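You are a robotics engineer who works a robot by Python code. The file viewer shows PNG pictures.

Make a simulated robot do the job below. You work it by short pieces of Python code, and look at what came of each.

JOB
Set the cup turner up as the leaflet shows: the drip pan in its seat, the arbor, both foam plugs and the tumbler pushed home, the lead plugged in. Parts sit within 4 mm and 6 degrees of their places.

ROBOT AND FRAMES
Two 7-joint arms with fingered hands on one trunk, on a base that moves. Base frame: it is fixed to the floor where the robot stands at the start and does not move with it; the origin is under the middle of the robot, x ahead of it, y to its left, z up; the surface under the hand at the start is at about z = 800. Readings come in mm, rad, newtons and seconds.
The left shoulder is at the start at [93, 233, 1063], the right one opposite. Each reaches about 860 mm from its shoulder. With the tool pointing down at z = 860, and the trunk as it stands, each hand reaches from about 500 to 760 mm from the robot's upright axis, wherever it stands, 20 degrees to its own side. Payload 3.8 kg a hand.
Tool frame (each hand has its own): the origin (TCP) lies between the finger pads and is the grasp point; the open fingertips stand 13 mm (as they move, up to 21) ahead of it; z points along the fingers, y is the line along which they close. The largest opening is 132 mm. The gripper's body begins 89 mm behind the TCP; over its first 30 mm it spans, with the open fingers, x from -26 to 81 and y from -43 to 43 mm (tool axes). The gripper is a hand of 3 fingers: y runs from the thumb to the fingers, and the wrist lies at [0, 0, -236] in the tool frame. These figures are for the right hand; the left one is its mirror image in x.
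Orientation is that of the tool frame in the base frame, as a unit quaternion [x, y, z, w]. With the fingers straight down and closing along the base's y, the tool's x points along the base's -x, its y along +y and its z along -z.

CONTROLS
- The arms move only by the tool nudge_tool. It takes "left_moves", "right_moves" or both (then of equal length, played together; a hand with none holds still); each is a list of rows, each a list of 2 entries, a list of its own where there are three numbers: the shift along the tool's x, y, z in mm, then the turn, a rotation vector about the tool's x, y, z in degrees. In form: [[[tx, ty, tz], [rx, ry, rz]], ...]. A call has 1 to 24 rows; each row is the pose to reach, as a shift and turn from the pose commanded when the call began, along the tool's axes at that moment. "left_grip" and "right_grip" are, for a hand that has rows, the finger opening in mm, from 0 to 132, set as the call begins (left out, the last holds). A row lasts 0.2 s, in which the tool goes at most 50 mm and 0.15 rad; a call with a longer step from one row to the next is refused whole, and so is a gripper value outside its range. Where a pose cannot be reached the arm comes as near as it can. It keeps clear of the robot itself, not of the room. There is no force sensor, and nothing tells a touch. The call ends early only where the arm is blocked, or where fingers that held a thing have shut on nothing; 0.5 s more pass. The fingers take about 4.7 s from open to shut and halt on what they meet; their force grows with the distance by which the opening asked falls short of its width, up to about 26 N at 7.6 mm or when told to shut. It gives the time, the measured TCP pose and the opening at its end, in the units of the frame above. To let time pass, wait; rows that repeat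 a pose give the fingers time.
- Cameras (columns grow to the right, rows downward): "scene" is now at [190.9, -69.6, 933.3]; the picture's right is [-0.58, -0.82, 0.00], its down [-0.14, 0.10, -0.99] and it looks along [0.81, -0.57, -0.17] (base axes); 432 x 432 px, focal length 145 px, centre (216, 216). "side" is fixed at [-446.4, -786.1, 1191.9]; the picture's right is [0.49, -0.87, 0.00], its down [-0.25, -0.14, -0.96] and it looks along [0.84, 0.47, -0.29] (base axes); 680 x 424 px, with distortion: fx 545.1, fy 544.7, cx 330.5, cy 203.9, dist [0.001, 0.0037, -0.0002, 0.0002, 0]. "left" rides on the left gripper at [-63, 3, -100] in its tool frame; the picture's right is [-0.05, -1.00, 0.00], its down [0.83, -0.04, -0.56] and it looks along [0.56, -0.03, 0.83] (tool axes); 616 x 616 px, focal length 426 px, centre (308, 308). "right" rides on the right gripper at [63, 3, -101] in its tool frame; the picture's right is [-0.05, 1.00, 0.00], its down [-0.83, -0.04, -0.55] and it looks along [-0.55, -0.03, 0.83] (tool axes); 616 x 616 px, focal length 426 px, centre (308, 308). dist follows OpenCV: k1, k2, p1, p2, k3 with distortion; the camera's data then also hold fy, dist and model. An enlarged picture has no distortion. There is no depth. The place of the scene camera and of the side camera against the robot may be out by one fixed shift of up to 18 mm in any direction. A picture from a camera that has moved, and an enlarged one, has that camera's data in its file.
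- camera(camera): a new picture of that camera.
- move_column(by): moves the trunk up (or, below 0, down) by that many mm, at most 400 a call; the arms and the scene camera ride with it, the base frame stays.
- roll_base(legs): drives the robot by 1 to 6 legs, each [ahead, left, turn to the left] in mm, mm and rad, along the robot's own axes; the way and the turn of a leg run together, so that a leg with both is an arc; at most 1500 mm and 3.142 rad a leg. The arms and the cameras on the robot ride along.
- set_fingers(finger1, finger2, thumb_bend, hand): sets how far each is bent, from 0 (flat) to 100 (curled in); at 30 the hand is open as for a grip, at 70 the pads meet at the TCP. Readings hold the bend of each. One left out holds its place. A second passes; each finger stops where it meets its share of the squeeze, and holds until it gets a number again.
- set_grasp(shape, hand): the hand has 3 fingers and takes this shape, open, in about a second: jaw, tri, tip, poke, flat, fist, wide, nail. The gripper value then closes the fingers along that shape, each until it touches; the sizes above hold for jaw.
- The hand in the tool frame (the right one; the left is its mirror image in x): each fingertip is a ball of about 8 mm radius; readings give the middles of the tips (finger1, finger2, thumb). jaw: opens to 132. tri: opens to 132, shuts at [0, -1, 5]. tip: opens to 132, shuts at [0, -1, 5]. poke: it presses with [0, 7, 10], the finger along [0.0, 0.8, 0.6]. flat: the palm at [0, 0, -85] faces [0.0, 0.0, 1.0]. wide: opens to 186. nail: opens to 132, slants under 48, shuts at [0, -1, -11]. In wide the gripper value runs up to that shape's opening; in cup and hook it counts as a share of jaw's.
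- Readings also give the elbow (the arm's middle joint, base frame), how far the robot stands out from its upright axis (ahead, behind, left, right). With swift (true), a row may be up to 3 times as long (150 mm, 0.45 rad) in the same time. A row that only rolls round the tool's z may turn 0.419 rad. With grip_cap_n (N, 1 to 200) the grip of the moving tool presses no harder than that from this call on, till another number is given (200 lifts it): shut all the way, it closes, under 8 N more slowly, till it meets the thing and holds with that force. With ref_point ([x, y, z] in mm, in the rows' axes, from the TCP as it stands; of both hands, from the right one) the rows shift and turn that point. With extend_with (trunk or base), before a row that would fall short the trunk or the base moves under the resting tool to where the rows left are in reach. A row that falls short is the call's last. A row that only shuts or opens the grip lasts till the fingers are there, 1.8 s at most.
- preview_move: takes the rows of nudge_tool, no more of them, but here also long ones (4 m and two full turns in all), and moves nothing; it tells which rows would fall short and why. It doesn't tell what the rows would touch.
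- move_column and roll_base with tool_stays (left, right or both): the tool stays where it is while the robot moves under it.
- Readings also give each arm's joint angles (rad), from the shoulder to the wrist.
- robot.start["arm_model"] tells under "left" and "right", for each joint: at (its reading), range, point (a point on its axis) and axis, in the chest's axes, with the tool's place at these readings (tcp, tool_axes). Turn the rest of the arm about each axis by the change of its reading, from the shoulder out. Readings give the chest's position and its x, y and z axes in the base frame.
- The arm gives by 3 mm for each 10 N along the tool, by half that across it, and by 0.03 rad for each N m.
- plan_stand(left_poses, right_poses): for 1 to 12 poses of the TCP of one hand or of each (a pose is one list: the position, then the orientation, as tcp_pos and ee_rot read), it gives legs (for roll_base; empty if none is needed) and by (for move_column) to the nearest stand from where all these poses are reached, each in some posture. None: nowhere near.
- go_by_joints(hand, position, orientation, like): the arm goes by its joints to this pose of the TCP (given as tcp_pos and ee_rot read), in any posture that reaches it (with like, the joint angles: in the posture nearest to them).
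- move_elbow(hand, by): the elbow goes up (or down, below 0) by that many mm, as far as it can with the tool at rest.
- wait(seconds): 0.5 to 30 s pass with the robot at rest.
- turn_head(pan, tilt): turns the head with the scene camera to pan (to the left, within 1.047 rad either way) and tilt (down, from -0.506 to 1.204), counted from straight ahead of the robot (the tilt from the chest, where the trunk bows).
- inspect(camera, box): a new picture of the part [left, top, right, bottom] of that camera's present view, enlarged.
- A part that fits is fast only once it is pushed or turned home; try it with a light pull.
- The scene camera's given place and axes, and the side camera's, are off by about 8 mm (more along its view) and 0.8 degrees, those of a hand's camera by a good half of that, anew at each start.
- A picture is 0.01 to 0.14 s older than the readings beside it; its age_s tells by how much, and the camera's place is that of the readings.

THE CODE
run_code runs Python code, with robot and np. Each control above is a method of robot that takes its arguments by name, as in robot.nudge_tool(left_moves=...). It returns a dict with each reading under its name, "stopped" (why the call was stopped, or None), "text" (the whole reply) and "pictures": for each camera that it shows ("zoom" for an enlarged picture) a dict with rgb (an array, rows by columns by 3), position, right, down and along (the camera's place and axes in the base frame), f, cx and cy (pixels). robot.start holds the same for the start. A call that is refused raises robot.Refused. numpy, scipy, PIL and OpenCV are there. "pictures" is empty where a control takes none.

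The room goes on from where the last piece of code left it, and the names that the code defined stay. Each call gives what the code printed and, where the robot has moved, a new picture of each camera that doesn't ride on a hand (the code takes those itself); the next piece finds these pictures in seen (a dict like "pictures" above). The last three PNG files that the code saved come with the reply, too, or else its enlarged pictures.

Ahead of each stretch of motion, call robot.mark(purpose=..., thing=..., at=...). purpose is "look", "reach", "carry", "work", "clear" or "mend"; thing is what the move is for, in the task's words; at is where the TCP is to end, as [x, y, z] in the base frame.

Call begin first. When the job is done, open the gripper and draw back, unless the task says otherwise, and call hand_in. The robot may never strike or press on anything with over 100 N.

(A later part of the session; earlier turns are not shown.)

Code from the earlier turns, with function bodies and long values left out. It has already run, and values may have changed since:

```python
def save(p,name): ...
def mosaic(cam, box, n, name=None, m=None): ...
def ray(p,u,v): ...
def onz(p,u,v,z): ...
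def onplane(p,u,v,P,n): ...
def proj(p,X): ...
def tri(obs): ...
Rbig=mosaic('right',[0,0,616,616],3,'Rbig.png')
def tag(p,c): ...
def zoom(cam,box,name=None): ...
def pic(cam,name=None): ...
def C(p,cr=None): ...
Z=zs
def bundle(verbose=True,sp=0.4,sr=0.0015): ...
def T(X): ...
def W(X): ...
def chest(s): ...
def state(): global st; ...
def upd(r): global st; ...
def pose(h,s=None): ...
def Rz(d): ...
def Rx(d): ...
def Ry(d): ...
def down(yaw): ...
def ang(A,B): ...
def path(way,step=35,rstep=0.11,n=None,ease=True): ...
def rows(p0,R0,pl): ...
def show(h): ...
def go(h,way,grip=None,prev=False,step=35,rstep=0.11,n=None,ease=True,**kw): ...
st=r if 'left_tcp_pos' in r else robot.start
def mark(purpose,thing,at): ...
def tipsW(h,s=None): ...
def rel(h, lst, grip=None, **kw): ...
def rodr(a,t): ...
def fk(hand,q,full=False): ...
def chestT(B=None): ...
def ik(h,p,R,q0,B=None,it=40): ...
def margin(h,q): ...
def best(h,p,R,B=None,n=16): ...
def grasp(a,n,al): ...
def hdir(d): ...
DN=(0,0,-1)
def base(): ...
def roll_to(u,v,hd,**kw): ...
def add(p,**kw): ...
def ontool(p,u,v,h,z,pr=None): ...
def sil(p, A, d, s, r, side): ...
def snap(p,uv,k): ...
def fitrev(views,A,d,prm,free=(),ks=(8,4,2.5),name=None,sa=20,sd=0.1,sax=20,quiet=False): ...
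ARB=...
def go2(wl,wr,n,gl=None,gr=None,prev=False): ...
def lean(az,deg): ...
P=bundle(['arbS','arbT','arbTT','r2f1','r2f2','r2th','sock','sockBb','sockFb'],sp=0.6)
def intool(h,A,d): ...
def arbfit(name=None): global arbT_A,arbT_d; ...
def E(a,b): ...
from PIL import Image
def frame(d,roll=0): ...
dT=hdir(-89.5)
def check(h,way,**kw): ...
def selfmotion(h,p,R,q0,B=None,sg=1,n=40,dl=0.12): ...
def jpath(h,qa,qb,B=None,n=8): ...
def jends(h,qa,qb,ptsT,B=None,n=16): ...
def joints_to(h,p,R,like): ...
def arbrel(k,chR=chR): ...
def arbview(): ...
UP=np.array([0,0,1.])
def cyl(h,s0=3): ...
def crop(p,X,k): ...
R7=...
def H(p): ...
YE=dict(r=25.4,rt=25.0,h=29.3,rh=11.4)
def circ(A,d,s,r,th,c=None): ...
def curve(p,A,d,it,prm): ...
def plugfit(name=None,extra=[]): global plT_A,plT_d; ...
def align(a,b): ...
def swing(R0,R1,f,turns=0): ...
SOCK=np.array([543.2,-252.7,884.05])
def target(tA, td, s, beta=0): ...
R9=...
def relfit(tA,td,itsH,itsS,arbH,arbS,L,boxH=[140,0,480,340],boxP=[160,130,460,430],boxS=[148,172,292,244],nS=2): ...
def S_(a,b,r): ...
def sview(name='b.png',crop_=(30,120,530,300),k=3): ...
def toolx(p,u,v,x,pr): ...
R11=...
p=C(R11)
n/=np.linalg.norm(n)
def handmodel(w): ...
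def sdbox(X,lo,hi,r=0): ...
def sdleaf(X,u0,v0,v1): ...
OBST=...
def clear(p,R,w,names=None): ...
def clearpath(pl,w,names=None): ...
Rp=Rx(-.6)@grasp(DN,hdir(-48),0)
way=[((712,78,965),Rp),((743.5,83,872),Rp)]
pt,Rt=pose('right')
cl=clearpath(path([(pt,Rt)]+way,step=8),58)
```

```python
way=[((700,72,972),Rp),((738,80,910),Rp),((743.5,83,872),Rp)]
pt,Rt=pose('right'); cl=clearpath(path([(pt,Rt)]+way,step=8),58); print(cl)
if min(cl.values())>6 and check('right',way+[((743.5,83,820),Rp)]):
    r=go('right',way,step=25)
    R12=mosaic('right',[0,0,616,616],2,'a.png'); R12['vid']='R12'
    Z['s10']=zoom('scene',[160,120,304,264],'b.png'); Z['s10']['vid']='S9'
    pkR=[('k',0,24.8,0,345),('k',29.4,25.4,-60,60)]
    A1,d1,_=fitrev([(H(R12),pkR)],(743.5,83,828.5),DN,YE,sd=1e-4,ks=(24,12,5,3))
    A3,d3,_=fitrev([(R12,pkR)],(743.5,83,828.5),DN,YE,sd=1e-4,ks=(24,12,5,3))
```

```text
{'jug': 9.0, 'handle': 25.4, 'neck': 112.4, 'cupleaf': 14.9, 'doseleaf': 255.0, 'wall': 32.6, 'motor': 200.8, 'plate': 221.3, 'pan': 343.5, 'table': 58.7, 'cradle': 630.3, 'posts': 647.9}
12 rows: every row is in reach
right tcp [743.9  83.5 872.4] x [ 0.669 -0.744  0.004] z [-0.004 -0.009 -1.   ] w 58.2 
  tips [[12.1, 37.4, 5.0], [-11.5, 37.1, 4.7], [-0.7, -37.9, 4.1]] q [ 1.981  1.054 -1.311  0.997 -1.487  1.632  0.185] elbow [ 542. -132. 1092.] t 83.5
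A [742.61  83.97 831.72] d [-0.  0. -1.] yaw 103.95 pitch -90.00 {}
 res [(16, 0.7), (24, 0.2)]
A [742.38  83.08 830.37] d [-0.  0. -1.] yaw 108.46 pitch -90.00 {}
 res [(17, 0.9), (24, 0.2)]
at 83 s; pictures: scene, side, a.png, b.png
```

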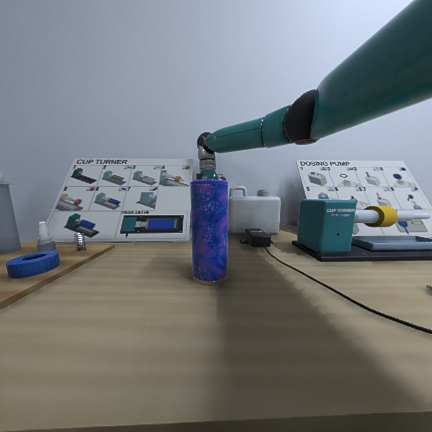

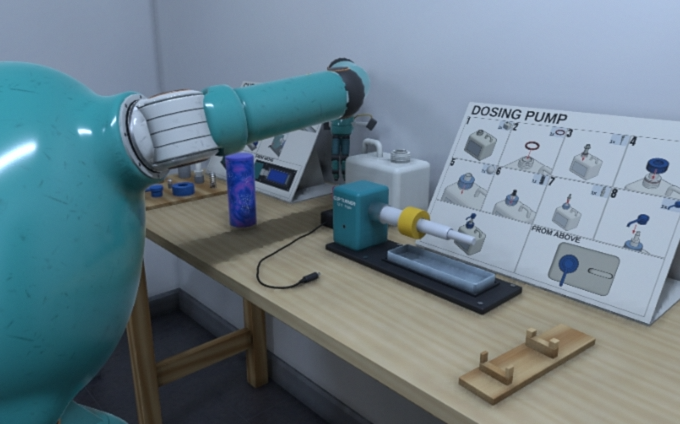

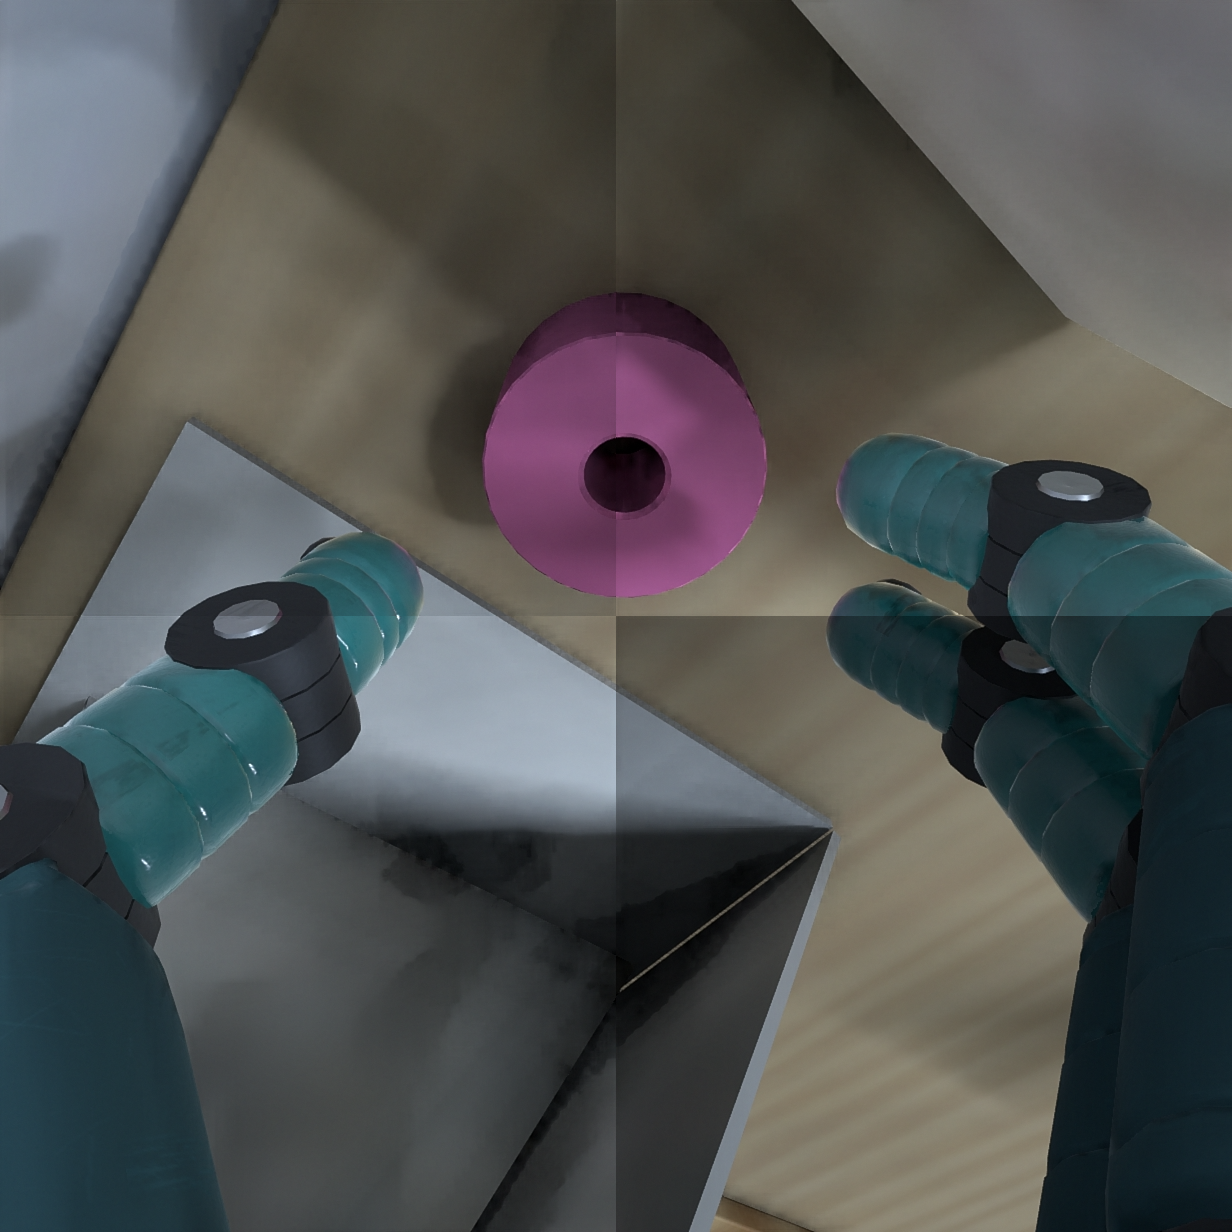

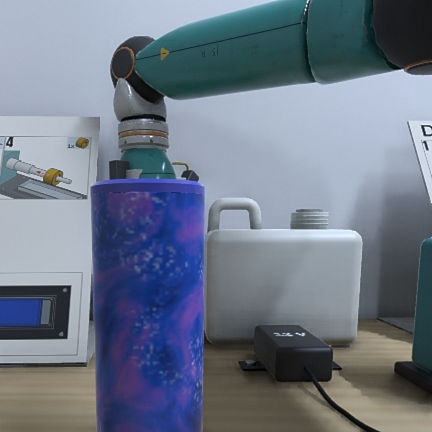

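```python
pkR=[('k',0.6,25.4,85,275),('k',29.4,25.4,-60,60),('k',1,7.7,110,250)]
A1,d1,_=fitrev([(H(R12),pkR)],(742.5,83,829.5),DN,YE,sd=1e-4,ks=(12,5,3))
print('jug edge',T(onz(C(H(R12)),800,8,921)),T(onz(C(H(R12)),1060,308,921)),T(onz(C(H(R12)),1068,318,809)))
pt,Rt=pose('right'); dv=A1+[0,0,-13.5+4.5]-0.5*Rt[:,1]-pt; print(dv)
r=rel('right',[dv*k for k in (.2,.5,.78,.94,1)])
R13=zoom('right',[140,130,480,470],'a.png'); Z['d_j']=zoom('side',[290,100,460,206],'b.png')
A1,d1,_=fitrev([(H(R13),pkR)],A1,DN,YE,sd=1e-4,ks=(16,8,4,3)); print(intool('right',A1,d1))
```

```text
A [742.33  84.3  829.37] d [-0.  0. -1.] yaw 125.61 pitch -90.00 {}
 res [(24, 2.5), (24, 0.2), (24, 0.5)]
jug edge [777.562  29.389 921.   ] [755.682  29.898 921.   ] [692.156  14.688 809.   ]
[ -1.218   1.121 -52.03 ]
right tcp [742.2  85.5 819.8] x [ 0.669 -0.744  0.004] z [-0.004 -0.009 -1.   ] w 58.2 
  tips [[12.1, 37.4, 5.0], [-11.5, 37.1, 4.7], [-0.7, -37.9, 4.1]] q [ 1.897  1.038 -1.318  1.018 -1.508  1.541  0.199] elbow [ 539. -134. 1066.] t 84.7
A [741.85  84.98 829.12] d [-0.  0. -1.] yaw 113.68 pitch -90.00 {}
 res [(10, 2.5), (24, 0.2), (24, 0.2)]
(array([ 0.216,  0.739, -9.314]), array([-0.004, -0.009,  1.   ]))
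at 85 s; pictures: scene, side, a.png, b.png
```

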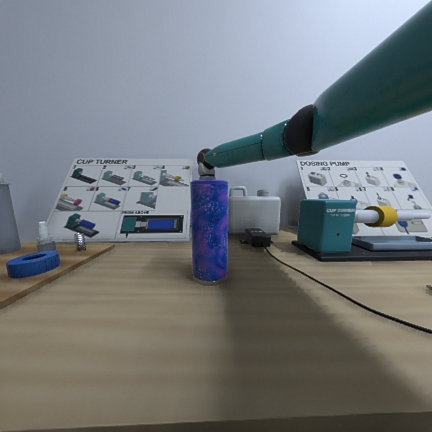

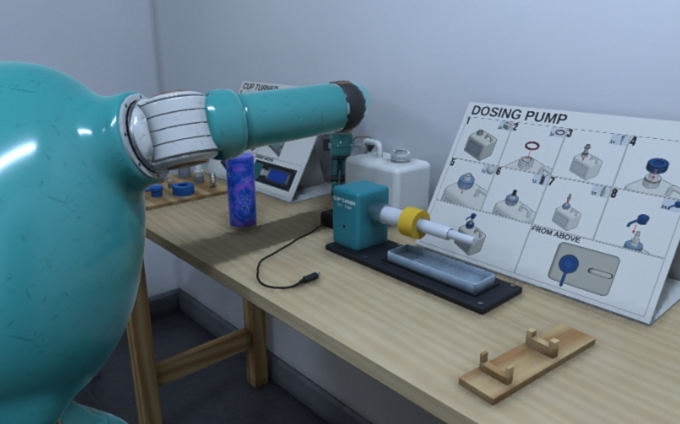

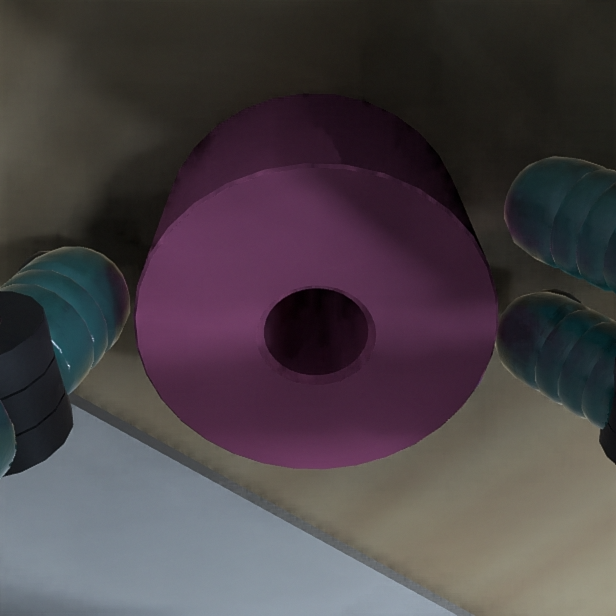

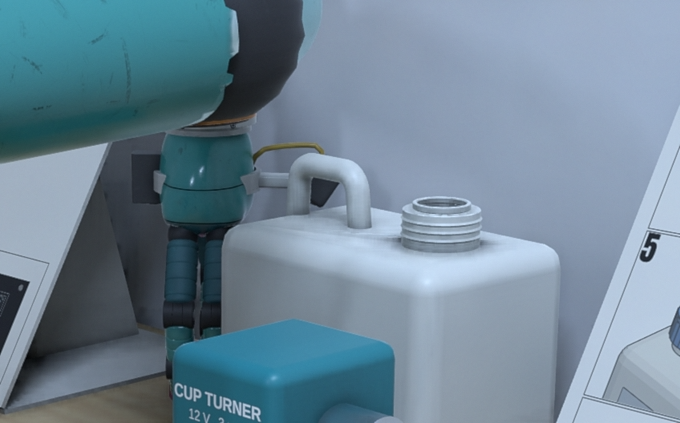

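```python
plT_A,plT_d=intool('right',A1,d1)
r=rel('right',[(0,0,0)],grip=41.5)
pkR=[('k',0,24.8,120,240),('k',29.4,25.4,-55,55),('k',1,7.7,110,250),('s',3,26,25.4,1),('s',3,26,25.4,-1)]
def pinkfit(name=None):
    global plT_A,plT_d
    p=zoom('right',[140,130,480,470]); pt,Rt=pose('right')
    A,d,_=fitrev([(H(p),pkR)],pt+Rt@plT_A,Rt@plT_d,YE,ks=(16,8,4,3),name=name)
    plT_A,plT_d=intool('right',A,d); print('in tool',plT_A,plT_d); return p
p=pinkfit('a.png')
if 42<st['right_gripper_width']<48:
    mark('carry','pink foam plug',(544,-413,884))
    r=rel('right',[(0,0,3),(0,0,11),(0,0,25),(0,0,42),(0,0,52)])
    p=pinkfit('b.png')
```

```text
right tcp [742.3  85.6 819.9] x [ 0.669 -0.744  0.004] z [-0.004 -0.009 -1.   ] w 44.1 
  tips [[12.1, 30.1, 4.7], [-12.2, 29.4, 5.6], [0.4, -29.9, 4.0]] q [ 1.897  1.038 -1.318  1.018 -1.506  1.541  0.199] elbow [ 539. -134. 1066.] t 86.0
A [741.69  83.73 831.17] d [-0.027  0.021 -0.999] yaw 142.53 pitch -88.07 {}
 res [(24, 0.3), (24, 0.3), (24, 0.3), (14, 1.7), (13, 0.8)]
in tool [  1.008   1.8   -11.251] [-0.037 -0.003  0.999]
right tcp [741.8  84.3 872.9] x [ 0.669 -0.744  0.006] z [-0.002 -0.01  -1.   ] w 43.4 
  tips [[11.7, 28.5, 5.8], [-12.2, 29.4, 5.6], [-0.2, -30.5, 4.0]] q [ 1.979  1.054 -1.3    1.004 -1.494  1.637  0.194] elbow [ 541. -131. 1091.] t 87.6
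A [741.18  82.61 883.67] d [-0.009  0.028 -1.   ] yaw 108.92 pitch -88.33 {}
 res [(24, 0.4), (24, 0.2), (24, 0.4), (11, 2.9), (14, 0.3)]
in tool [  0.919   1.709 -10.75 ] [-0.032 -0.02   0.999]
at 88 s; pictures: scene, side, a.png, b.png
```

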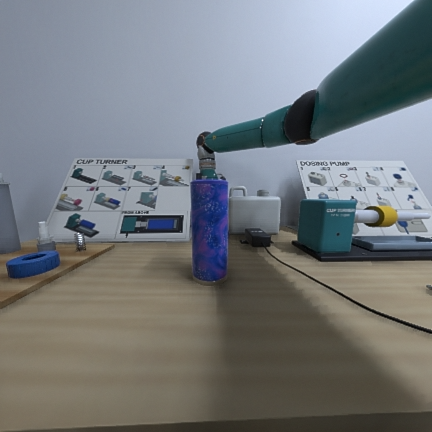

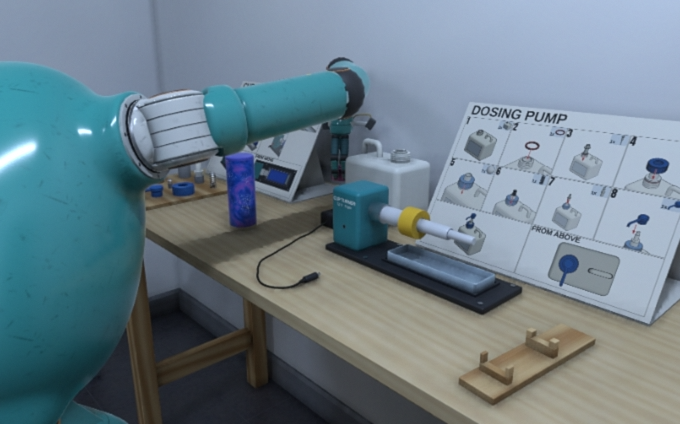

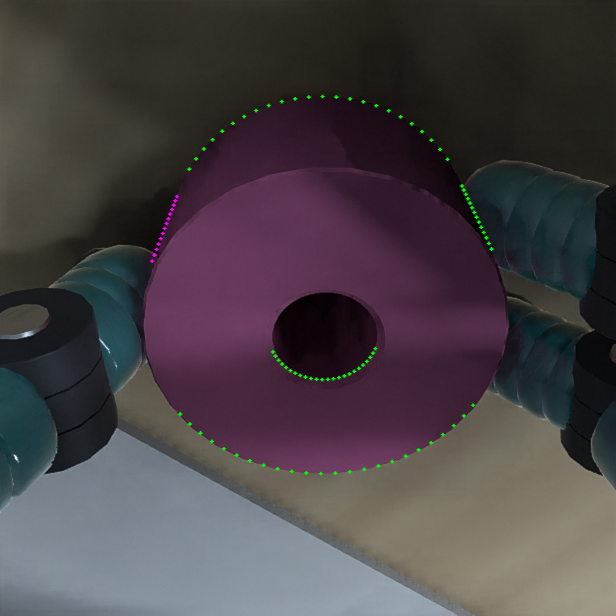

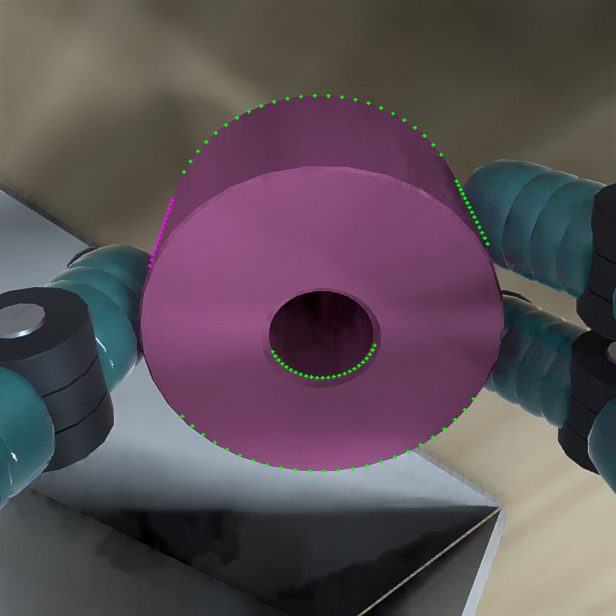

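```python
# lead plug: s=0 at the body's front face, growing toward the cable
LP=dict(rb=6.,lb=28.,rp=2.75,rs=3.7)
R9c=crop(R9,(383,-236,806),130); R7c=crop(R7,(383,-236,806),150); Rbc=crop(Rbig,(383,-236,806),130); Syc=crop(Z['s_yellow'],(383,-236,806),110)
lp=S_(3,25,'rb')+S_(-7,-2,'rp')
X=T(onz(C(Rbig),794,297,805.5)); X2=T(onz(C(Rbig),810,192,805.5)); print(X,X2)
lA,ld,LP=fitrev([(Rbc,lp+[('k',0,'rb',-70,70),('k','lb','rb',-70,70)]),(R9c,lp+[('k',0,'rb',-70,70),('k','lb','rb',-70,70)]),(Syc,lp+[('k',0,'rb',-70,70),('k','lb','rb',-70,70)])],X,X2-X,LP,free=['rb','lb','rp'],ks=(8,4,2.5),name='l.png')
im=Image.open('l.png'); im.resize((im.width*2,im.height*2),Image.BICUBIC).save('l.png')
for uv in [(789,332),(816,150),(804,150),(828,152),(799,187),(828,191)]: print(uv,((T(onz(C(Rbig),*uv,lA[2]))-lA)@frame(ld)).round(1))
for B in [(-10,-290,0),(-10,-220,0),(-40,-200,0)]:
    print(B)
    for nm,h,p,R in [('pinkin','right',(545,-480,884),grasp((0,1,0),UP,0)),('tumb-100','right',(446,74,885),grasp(DN,hdir(80),-70)),('tumbin','right',(545,-540,884),grasp((0,1,0),DN,-70)),
       ('lead R','right',(370,-235,812),down(-6)),('jack R','right',(476,-188,858),down(0)),('lead L','left',(370,-235,812),down(174)),('jack L','left',(476,-188,858),down(180))]:
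        o=best(h,p,R,B,n=20); f=lambda a:(float(round(a[0],2)),a[1].round(1),a[2].round(0))
        print(nm,len(o),[f(a) for a in o if a[1][5]>0][:1],[f(a) for a in o if a[1][5]<0][:1])
```

```text
[ 392.658 -237.874  805.5  ] [ 366.834 -239.878  805.5  ]
A [ 392.69 -237.99  804.74] d [-0.997 -0.079  0.001] yaw -175.48 pitch 0.05 {'rb': 6.05, 'lb': 26.23, 'rp': 2.53}
 res [(14, 0.7), (14, 0.6), (14, 0.2), (14, 0.5), (24, 0.2), (22, 0.3), (0, None), (14, 0.8), (14, 0.4), (0, None), (13, 0.8), (15, 0.3), (14, 1.3), (14, 0.2), (12, 0.2), (3, 2.1), (24, 0.5), (13, 0.4)]
(789, 332) [-9.2  0.   0.1]
(816, 150) [35.7 -0.   0. ]
(804, 150) [35.  -0.  -3.1]
(828, 152) [35.9 -0.   3.2]
(799, 187) [26.4 -0.  -2.9]
(828, 191) [27.1 -0.   4.8]
(-10, -290, 0)
pinkin 4 [(0.39, array([ 1.6,  1.3, -1.5,  1.3,  0.3,  1.3,  2.6]), array([ 288., -774., 1025.]))] [(0.0, array([ 1.6,  1.3, -1.5,  1.3, -2.9, -1.3, -0.5]), array([ 288., -774., 1026.]))]
tumb-100 12 [(0.56, array([ 1.8,  0.2, -1.2,  1.4, -2.3,  0.4, -1.1]), array([ 381., -443.,  965.]))] [(0.62, array([ 1.9,  0.2, -1.3,  1.4,  0.8, -0.4,  2.2]), array([ 387., -442.,  986.]))]
tumbin 18 [(0.77, array([ 2.2,  1.4, -1.7,  1.6, -1. ,  1.2,  0.5]), array([ 285., -764., 1143.]))] [(0.43, array([ 2. ,  1.4, -1.5,  1.6,  2.1, -1.3, -2.6]), array([ 286., -769., 1123.]))]
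lead R 7 [(0.19, array([ 2.1,  0.6, -1.4,  1.9, -1.5,  1.5, -2.8]), array([ 406., -531., 1076.]))] [(0.57, array([ 2.1,  0.6, -1.4,  1.9,  1.6, -1.4,  0.3]), array([ 405., -529., 1088.]))]
jack R 9 [(0.27, array([ 2.6,  0.3, -2.1,  1.4, -0.7,  1.1,  2.7]), array([ 350., -427., 1223.]))] [(0.62, array([ 2.3,  0.4, -1.6,  1.4,  1.9, -1.4, -0.2]), array([ 393., -471., 1141.]))]
lead L 2 [(0.03, array([ 2.8,  0.7, -2.3,  2.2, -1.1,  0.7,  3. ]), array([ 331.,  -44., 1275.]))] [(0.17, array([ 2.8,  0.7, -2.3,  2.2,  2.1, -0.6, -0.2]), array([ 328.,  -50., 1280.]))]
jack L 7 [(0.13, array([ 2.1,  1. , -1.4,  1.9, -1.4,  1.5,  2.9]), array([ 367.,   90., 1110.]))] [(0.55, array([ 2.4,  1. , -1.9,  1.9,  1.9, -1.2, -0.3]), array([ 354.,   67., 1191.]))]
(-10, -220, 0)
pinkin 5 [(0.3, array([ 1.4,  1.3, -1.3,  1.1,  0.2,  1.5,  2.7]), array([ 272., -714., 1007.]))] []
tumb-100 5 [(0.11, array([ 2.2,  0.4, -1.8,  1.7,  2.8,  0.3,  0.6]), array([ 400., -409., 1106.]))] [(0.66, array([ 2.3,  0.4, -1.9,  1.7, -0.6, -0.3, -2.2]), array([ 395., -397., 1126.]))]
tumbin 19 [(0.68, array([ 2. ,  1.5, -1.6,  1.5, -1. ,  1.3,  0.4]), array([ 262., -715., 1131.]))] [(0.16, array([ 2.3,  0.1,  1.9,  1.5, -1.6, -1.9,  2. ]), array([ 390., -365., 1111.]))]
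lead R 11 [(0.15, array([ 1.8,  0.7, -1.2,  2.1, -1.7,  1.7, -2.9]), array([ 394., -531., 1014.]))] [(0.17, array([ 1.7,  0.6, -1. ,  2.1,  1.4, -1.8,  0.3]), array([ 387., -524.,  973.]))]
jack R 8 [(0.17, array([ 2.6,  0.6, -2. ,  1.6, -1. ,  1.1,  2.8]), array([ 369., -439., 1216.]))] [(0.33, array([ 2.6,  0.6, -2.1,  1.6,  2.3, -1. , -0.4]), array([ 358., -424., 1235.]))]
lead L 4 [(0.0, array([ 2.8,  0.5, -2.2,  2. , -1. ,  0.7,  3. ]), array([ 337.,  -30., 1264.]))] [(0.15, array([ 1.7,  0.6, -1. ,  2. ,  1.4, -1.9,  0.1]), array([392.,  53., 971.]))]
jack L 5 [(0.2, array([ 2.6,  0.8, -2. ,  1.7, -1.1,  1.1,  2.8]), array([ 362.,   57., 1223.]))] [(0.4, array([ 2. ,  0.8, -1.3,  1.7,  1.6, -1.6, -0.2]), array([ 394.,   99., 1082.]))]
(-40, -200, 0)
pinkin 4 [(0.19, array([ 1.4,  1.2, -1.1,  0.8,  0. ,  1.6,  2.8]), array([ 266., -668.,  980.]))] [(0.21, array([ 1.7,  1.2, -1.9,  0.8, -2.6, -1.7, -0.6]), array([ 290., -654., 1026.]))]
tumb-100 10 [(0.68, array([ 1.8,  0.5, -1.3,  1.6, -2.2,  0.3, -1.2]), array([ 367., -441.,  982.]))] [(0.88, array([ 1.8,  0.5, -1.3,  1.6,  1. , -0.4,  2. ]), array([ 366., -441.,  980.]))]
tumbin 18 [(0.58, array([ 1.9,  1.4, -1.4,  1.3, -1. ,  1.4,  0.3]), array([ 253., -684., 1112.]))] [(0.23, array([ 1.5,  1.3, -0.7,  1.3,  1.8, -1.7, -2.8]), array([ 259., -684., 1045.]))]
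lead R 9 [(0.05, array([ 2.8,  0.6, -2.4,  2. , -0.9,  0.6,  3. ]), array([ 295., -406., 1282.]))] [(0.48, array([ 2.5,  0.8, -2. ,  2. ,  1.9, -1. ,  0.1]), array([ 340., -488., 1205.]))]
jack R 8 [(0.11, array([ 2. ,  0.6, -1.2,  1.5, -1.5,  1.6,  2.9]), array([ 374., -469., 1075.]))] [(0.39, array([ 2. ,  0.6, -1.3,  1.5,  1.6, -1.6, -0.2]), array([ 374., -469., 1079.]))]
lead L 5 [(0.07, array([ 2.7,  0.5, -2.1,  1.9, -1. ,  0.8,  2.9]), array([ 322.,  -12., 1242.]))] [(0.45, array([ 2. ,  0.6, -1.3,  1.9,  1.5, -1.6,  0. ]), array([ 375.,   64., 1054.]))]
jack L 7 [(0.31, array([ 2.6,  0.7, -2. ,  1.6, -1. ,  1.1,  2.7]), array([ 337.,   46., 1220.]))] [(0.63, array([ 2.3,  0.7, -1.6,  1.6,  1.8, -1.4, -0.3]), array([ 362.,   84., 1143.]))]
at 88 s; pictures: l.png
```

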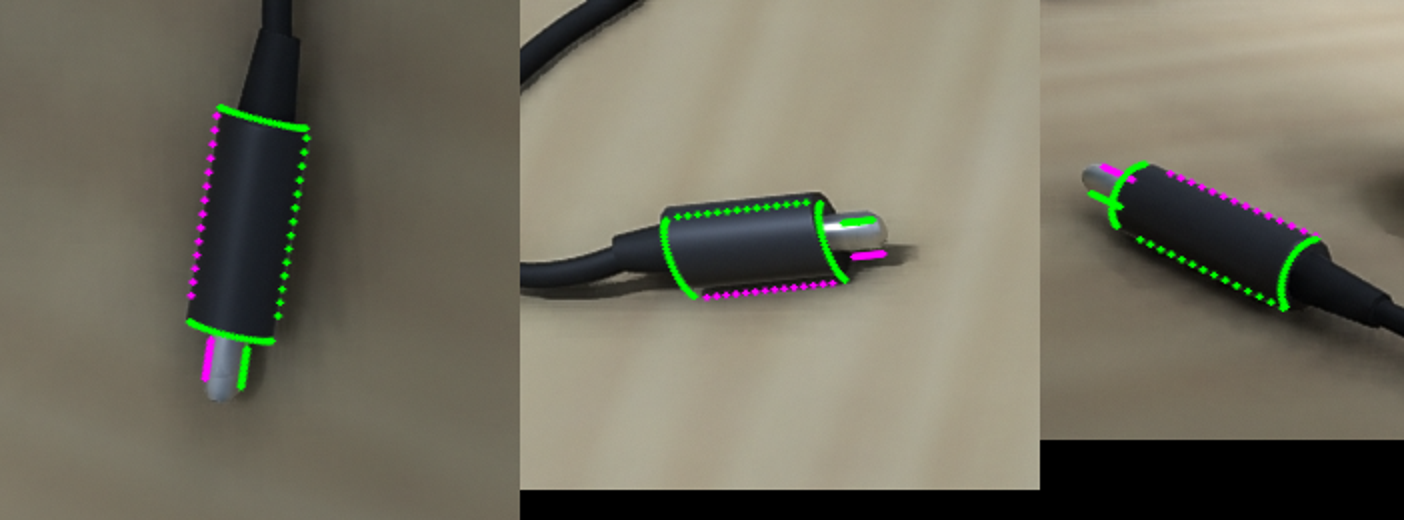

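```python
BC=(-10,-240,20)
for nm,h,p,R in [('pinkin','right',(545,-480,884),grasp((0,1,0),UP,0)),('pinkhome','right',(545,-410,884),grasp((0,1,0),UP,0)),('tumb','right',(446,74,898),grasp(DN,hdir(-130),0)),('tumbin','right',(546,-550,884),grasp((0,1,0),UP,0)),('tumbhome','right',(546,-390,884),grasp((0,1,0),UP,0))]:
    o=best(h,p,R,BC,n=30); f=lambda a:(float(round(a[0],2)),a[1].round(1),a[2].round(0))
    print(nm,len(o),[f(a) for a in o if a[1][5]>0][:2])
way=[((738,80,925),Rp),((700,72,985),Rp),((610,60,1000),grasp(DN,hdir(-95),0))]
pt,Rt=pose('right'); cl=clearpath(path([(pt,Rt)]+way,step=8),44); print(cl)
if min(cl.values())>6 and check('right',way):
    r=go('right',way,step=28)
    if not r.get('stopped'):
        r=roll_to(*BC); show('right')
        upd(robot.turn_head(pan=-0.8,tilt=0.15))
        p=pinkfit()
```

```text
pinkin 6 [(0.53, array([ 0.4,  1.8, -0.7,  1.4,  0.4,  1.5,  2.4]), array([ 309., -718., 1068.])), (0.49, array([ 0.9,  1.8, -1.3,  1.4,  0.5,  1.5,  2.3]), array([ 325., -707., 1087.]))]
pinkhome 4 [(0.6, array([ 0.6,  1.8, -0.8,  1.6,  0.5,  1.3,  2.4]), array([ 321., -711., 1071.])), (0.44, array([ 0.3,  1.6, -0.3,  1.6,  0.3,  1.2,  2.6]), array([ 300., -725., 1037.]))]
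tumb 11 [(0.54, array([ 2.4,  0.2, -1.7,  0.9, -1.1,  1.4,  2.2]), array([ 386., -218., 1156.])), (0.44, array([ 2.3,  0.2, -1.5,  0.9, -1.3,  1.6,  2.2]), array([ 398., -221., 1128.]))]
tumbin 10 [(0.35, array([ 0.2,  1.6, -0.3,  1.1,  0.2,  1.7,  2.6]), array([ 287., -731., 1023.])), (0.34, array([ 0.2,  1.6, -0.3,  1.1,  0.2,  1.7,  2.6]), array([ 290., -730., 1028.]))]
tumbhome 7 [(0.73, array([ 1.5,  1.8, -1.8,  1.6,  0.6,  1.3,  2.3]), array([ 347., -689., 1098.])), (0.45, array([ 1.8,  1.8, -2.1,  1.6,  0.6,  1.3,  2.2]), array([ 354., -682., 1107.]))]
{'jug': 13.0, 'handle': 26.8, 'neck': 115.9, 'cupleaf': 15.0, 'doseleaf': 254.4, 'wall': 34.1, 'motor': 208.1, 'plate': 229.3, 'pan': 350.7, 'table': 63.8, 'cradle': 638.7, 'posts': 643.1}
13 rows: every row is in reach
right tcp [610.7  61.  999.7] x [-0.085 -0.996  0.002] z [ 0.003 -0.002 -1.   ] w 43.6 
  tips [[12.1, 30.6, 5.0], [-12.2, 29.4, 5.6], [-0.2, -30.5, 4.0]] q [ 2.187  1.34  -1.258  1.618 -1.281  1.806  1.426] elbow [ 517. -214. 1159.] t 90.9
base [  -6.  -243.4   20. ]
right tcp [ 581.7 -306.8  999. ] x [-0.257 -0.966  0.003] z [ 0.004 -0.004 -1.   ] w 43.6 
  tips [[12.1, 30.6, 5.0], [-12.2, 29.4, 5.6], [-0.2, -29.9, 3.4]] q [ 2.187  1.34  -1.258  1.618 -1.281  1.808  1.424] elbow [ 441. -560. 1156.] t 93.8
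A [ 579.49 -307.24 1009.76] d [ 0.034  0.023 -0.999] yaw 34.52 pitch -87.64 {}
 res [(24, 0.4), (24, 0.2), (24, 0.3), (9, 2.9), (14, 0.5)]
in tool [  1.021   1.984 -10.764] [-0.034 -0.021  0.999]
at 95 s; pictures: scene, side, 331_zoom.png
```

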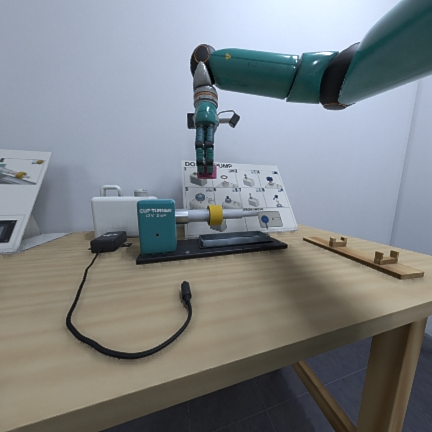

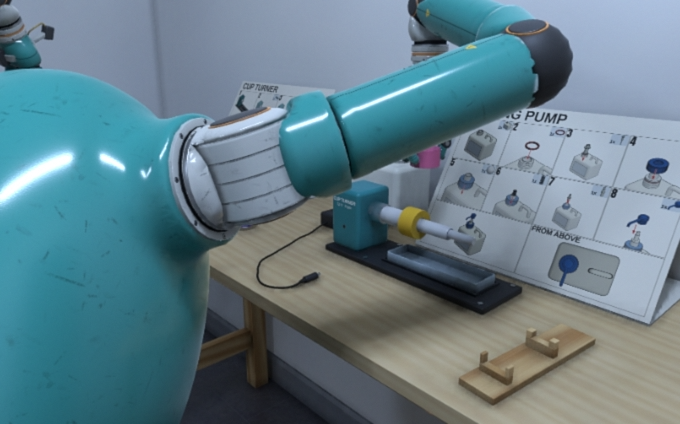

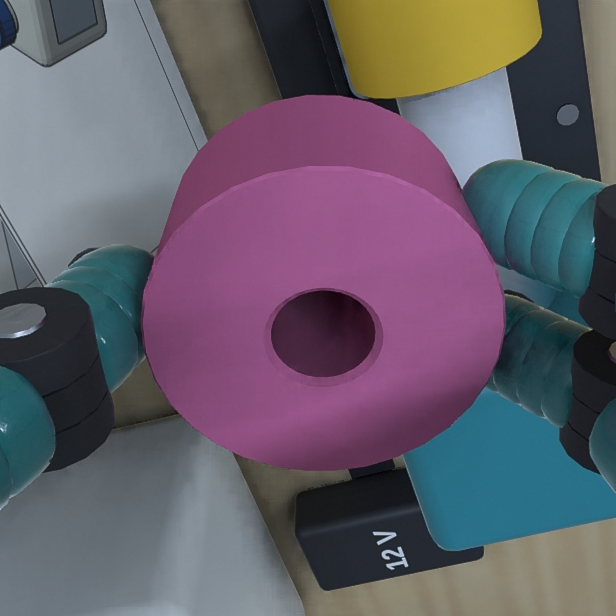

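```python
def sdcyl(X,A,d,s0,s1,r):
    Y=X-A; s=Y@d; rr=np.linalg.norm(Y-np.outer(s,d),axis=1); q=np.c_[rr-r,np.abs(s-(s0+s1)/2)-(s1-s0)/2]
    return np.linalg.norm(np.maximum(q,0),axis=1)+np.minimum(q.max(1),0)
OBST['arbor']=lambda X:np.minimum(sdcyl(X,SOCK,dT,-30,185,12),sdcyl(X,SOCK,dT,50,80,25.5))
Z['s11']=mosaic('scene',[120,185,336,257],3,'a.png',m=1); Z['s11']['vid']='S11'; SV='S11'
print({k:proj(C(Z['s11']),P[k]).round(1) for k in('jack','scFL','scBL','scFR','scBR','dlarrow','dlBR','dlMR')})
pt,Rt=pose('right'); pf,Rf=target(plT_A,plT_d,185+30+14,beta=10); print(pf,Rf)
way=[((560,-420,985),swing(Rt,Rf,.4)),((548,-500,935),swing(Rt,Rf,.8)),(pf+22*dT+[0,0,4],swing(Rt,Rf,.98)),(pf,Rf)]
print(swing(Rt,Rf,.5)[:,0],clearpath(path([(pt,Rt)]+way,step=10),44))
ok=check('right',way+[target(plT_A,plT_d,165,beta=10)],step=30,rstep=0.135)
```

```text
{'jack': array([224.3, 299.4]), 'scFL': array([405.4, 402. ]), 'scBL': array([392.6, 328.3]), 'scFR': array([971.3, 346.6]), 'scBR': array([853.8, 292.7]), 'dlarrow': array([487. , 112.1]), 'dlBR': array([1057.3,  257.3]), 'dlMR': array([1015.6,  133. ])}
[ 543.492 -470.873  883.101] [[-0.174  0.985  0.006]
 [-0.035 -0.013  0.999]
 [ 0.984  0.174  0.037]]
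[-0.999  0.035  0.025] {'jug': 186.2, 'handle': 289.3, 'neck': 212.3, 'cupleaf': 445.0, 'doseleaf': 56.8, 'wall': 196.3, 'motor': 95.4, 'plate': 52.5, 'pan': 38.3, 'table': 33.3, 'cradle': 29.5, 'posts': 56.1, 'arbor': 25.0}
28 rows: every row is in reach
at 95 s; pictures: scene, side, a.png
```

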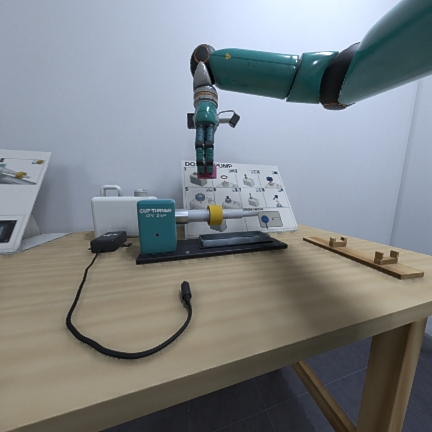

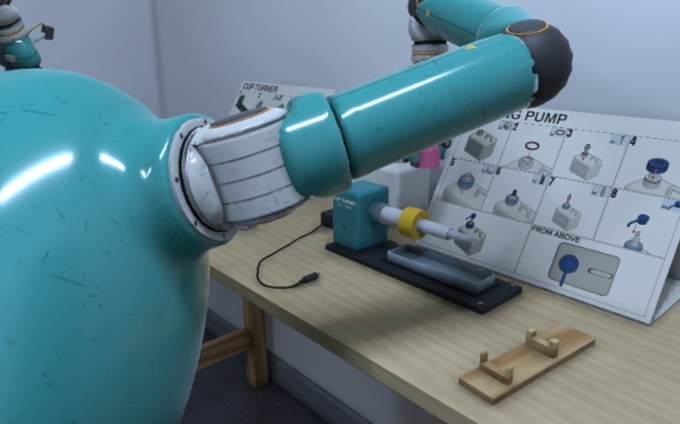

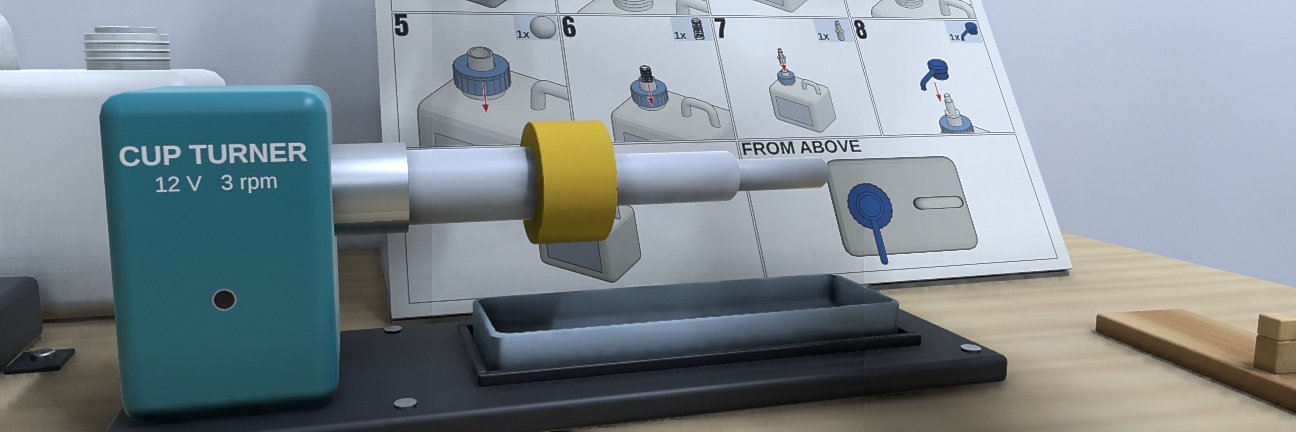

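```python
pl=path([(pt,Rt)]+way,step=30,rstep=0.135,n=24); mx=max(ang(pl[i][1],pl[i+1][1]) for i in range(23)); print(mx)
r=go('right',way,step=30,rstep=0.135,n=24 if mx<0.149 else None)
pkS=[('s',4,27,25.4,1),('s',4,27,25.4,-1),('k',30,24.8,115,245),('k',30,8.7,-60,60),('k',29,7.7,120,240)]
BS=[200,180,344,252]
plT_A,plT_d=relfit(plT_A,plT_d,pkR,pkS,S_(90,133,11)+S_(53,77,25.4),S_(4,44,15)+S_(88,133,11)+S_(146,175,7),30,boxH=[190,0,410,220],boxP=[140,130,480,470],boxS=BS)
R14=pic('right','a.png')
```

```text
0.13995123167970938
right tcp [ 541.3 -470.2  882.2] x [-0.167 -0.034  0.985] z [0.009 0.999 0.036] w 43.6 
  tips [[12.1, 30.6, 5.0], [-12.2, 29.4, 5.6], [-0.2, -29.9, 3.4]] q [ 1.522  1.796 -1.97   1.459  0.606  1.546  2.07 ] elbow [ 342. -697. 1100.] t 100.0
lead face s: hand 198.4 scene 197.5 | du -2.39 dz hand -1.42 dz scene -1.49
yaw,pitch: arbor hand (90.42, -0.3) scene (90.5, -0.0) part hand (90.61, -0.03) scene (89.11, 1.28) | in tool [  1.02   2.07 -10.85] [-0.033 -0.025  0.999]
at 100 s; pictures: scene, side, fit.png, a.png
```

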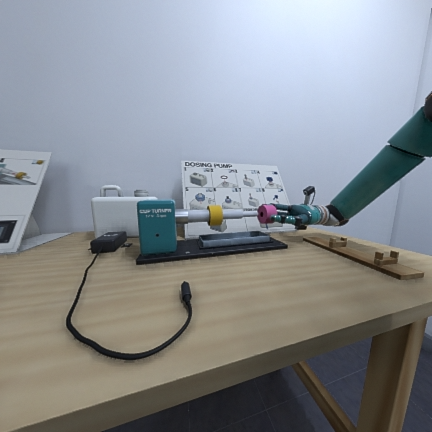

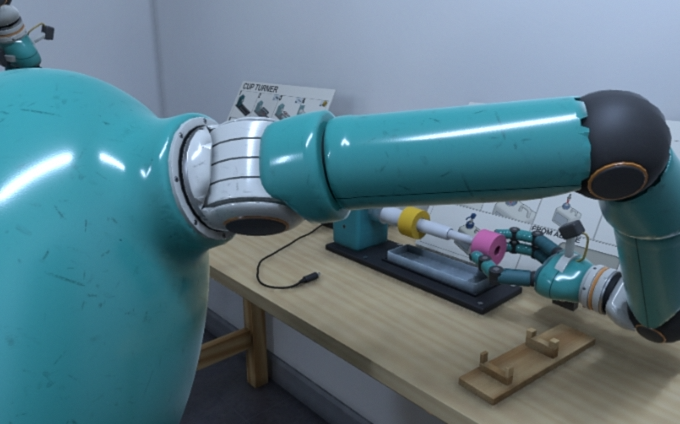

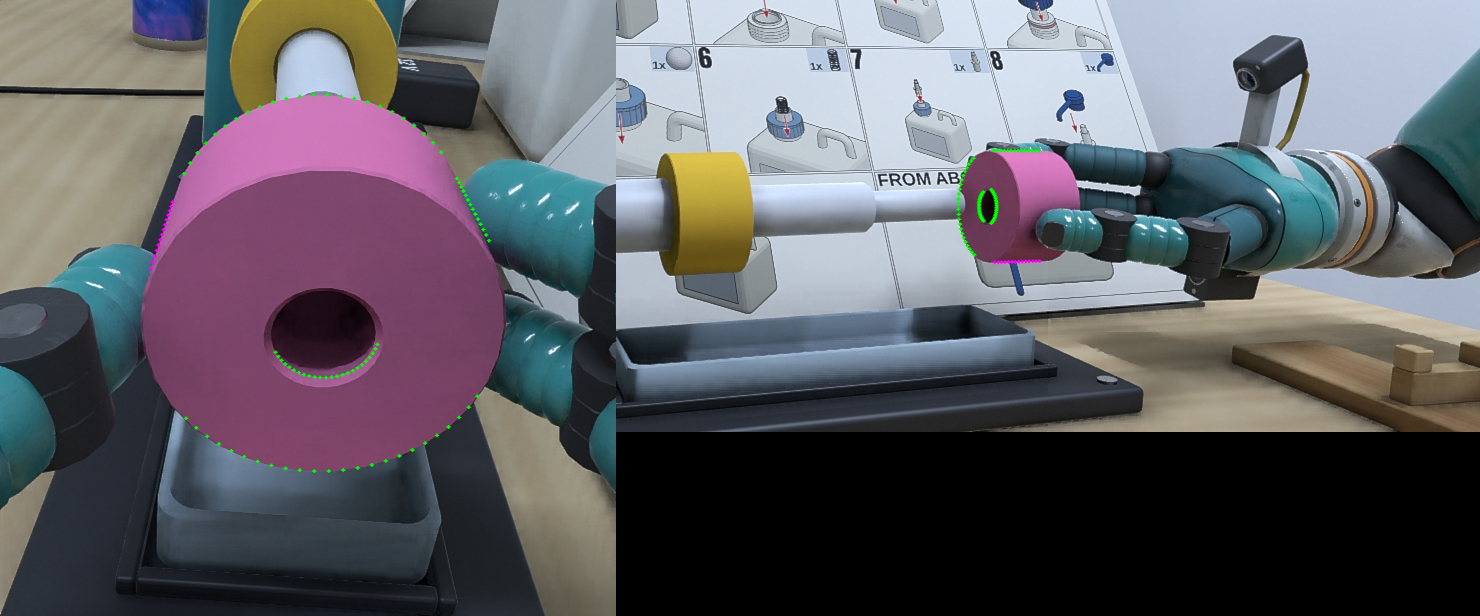

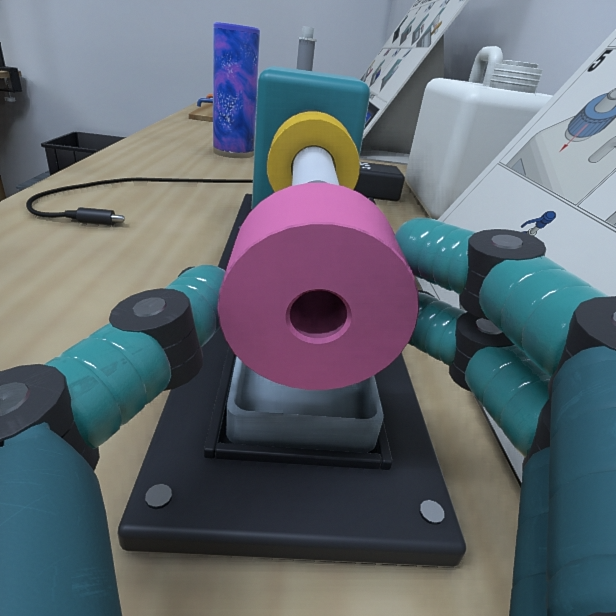

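```python
mark('work','pink foam plug',target(plT_A,plT_d,170,10)[0])
r=rel('right',[(-dT*4+[1.8,0,1.1],(-0.4,0,0)),(-dT*9+[2.4,0,1.6],(-0.5,0,0))])
plT_A,plT_d=relfit(plT_A,plT_d,pkR,pkS[:4],S_(90,130,11)+[('k',80,24.8,-100,100)],S_(4,44,15)+S_(88,133,11)+S_(146,170,7),30,boxH=[190,0,410,220],boxP=[140,130,480,470],boxS=BS)
Dz=zoom('side',[390,190,520,271]); pt,Rt=pose('right')
Aa,da,_=fitrev([(Dz,S_(88,133,11)+S_(146,165,7)+[('k',80,25.1,0,345)])],SOCK,dT,ARB,sd=.001,sa=1,sax=.1,ks=(10,5,3))
Ab,db,_=fitrev([(Dz,[('k',0,25.1,-10,230),('k',29.4,25.4,-70,10),('k',1,7.7,110,250)]+S_(3,27,25.4))],pt+Rt@plT_A+Aa-SOCK,Rt@plT_d,YE,sd=.01,sa=1,sax=.5,ks=(10,5,3),name='b.png')
print((Ab+15*db-Aa)@frame(dT))
```

```text
right tcp [ 543.5 -461.   884.6] x [-0.171 -0.033  0.985] z [0.007 0.999 0.034] w 43.6 
  tips [[12.1, 30.6, 5.0], [-12.2, 29.4, 5.6], [-0.2, -29.9, 3.4]] q [ 1.532  1.794 -1.958  1.478  0.604  1.517  2.075] elbow [ 342. -696. 1099.] t 100.7
lead face s: hand 189.1 scene 188.2 | du 0.32 dz hand 0.18 dz scene 0.10
yaw,pitch: arbor hand (90.51, -0.03) scene (90.5, 0.0) part hand (90.65, -0.03) scene (89.24, 1.54) | in tool [  0.97   2.05 -10.8 ] [-0.031 -0.024  0.999]
A [ 542.6 -252.7  884. ] d [ 0.009 -1.     0.   ] yaw -89.49 pitch 0.01 {}
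 res [(14, 0.0), (14, 0.0), (11, 0.2), (14, 0.0), (21, 0.6)]
A [ 543.08 -472.    883.94] d [-0.011  0.999  0.035] yaw 90.63 pitch 2.01 {}
 res [(24, 0.5), (21, 0.4), (22, 0.3), (14, 0.3), (6, 1.7)]
[204.302   0.476   1.462]
at 101 s; pictures: scene, side, fit.png, b.png
```

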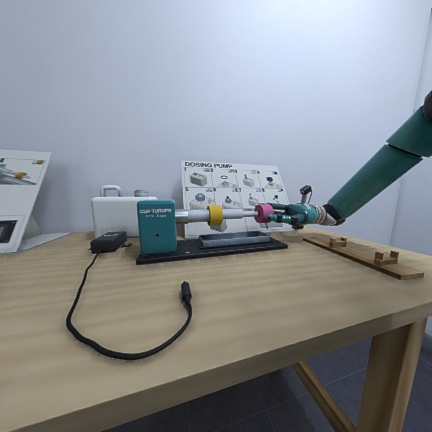

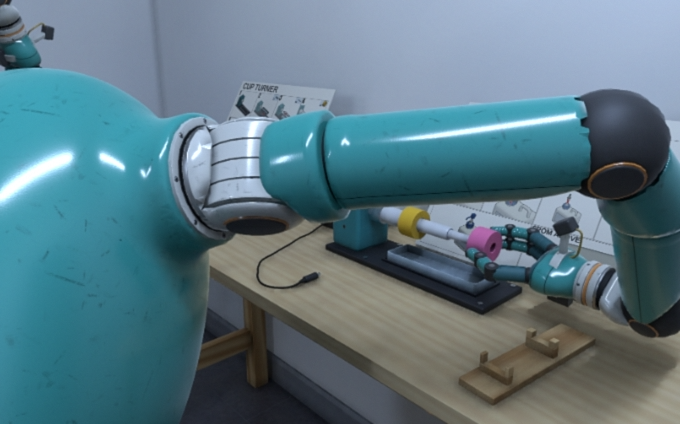

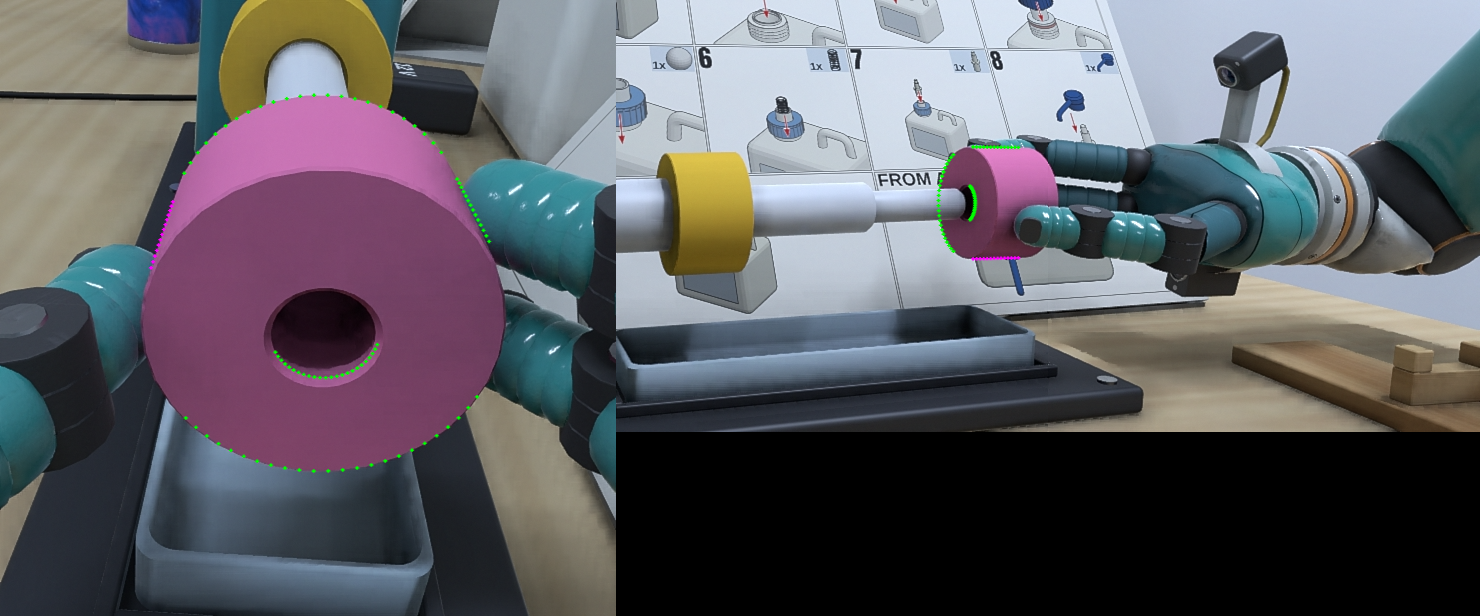

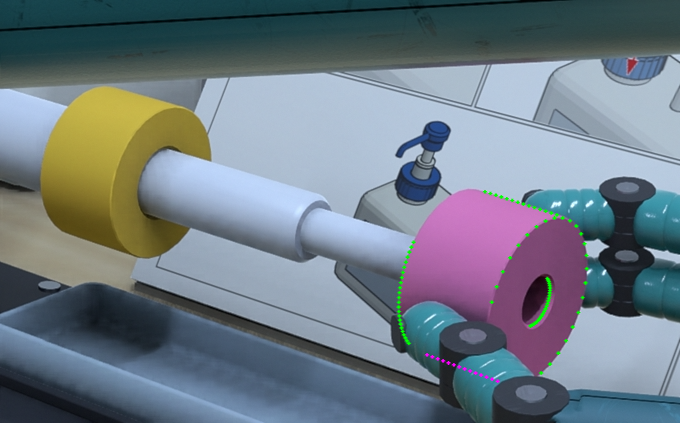

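```python
c=np.array([-0.15,0,0.45]); w=(-1.7,0,0)
r=rel('right',[(-dT*k+c,w) for k in (1,4,9,16,24,32)])
plT_A,plT_d=relfit(plT_A,plT_d,pkR[:2]+pkR[3:],pkS[:4],[('k',80,24.8,-70,70)][:0]+S_(54,77,25.4),S_(4,44,15)+S_(88,130,11),30,boxH=[190,0,410,220],boxP=[140,130,480,470],boxS=BS)
```

```text
right tcp [ 545.3 -430.6  884.4] x [-0.173 -0.001  0.985] z [0.01  1.    0.002] w 43.6 
  tips [[12.1, 30.6, 5.0], [-12.2, 29.4, 5.6], [-0.2, -29.9, 3.4]] q [ 1.564  1.81  -1.922  1.576  0.576  1.384  2.086] elbow [ 343. -696. 1103.] t 102.3
lead face s: hand 158.7 scene 156.4 | du 0.12 dz hand 0.30 dz scene -0.04
yaw,pitch: arbor hand (90.41, 0.01) scene (90.5, -0.02) part hand (90.24, 0.43) scene (90.05, -0.6) | in tool [  0.03   1.71 -10.79] [ 0.008 -0.013  1.   ]
at 102 s; pictures: scene, side, fit.png
```

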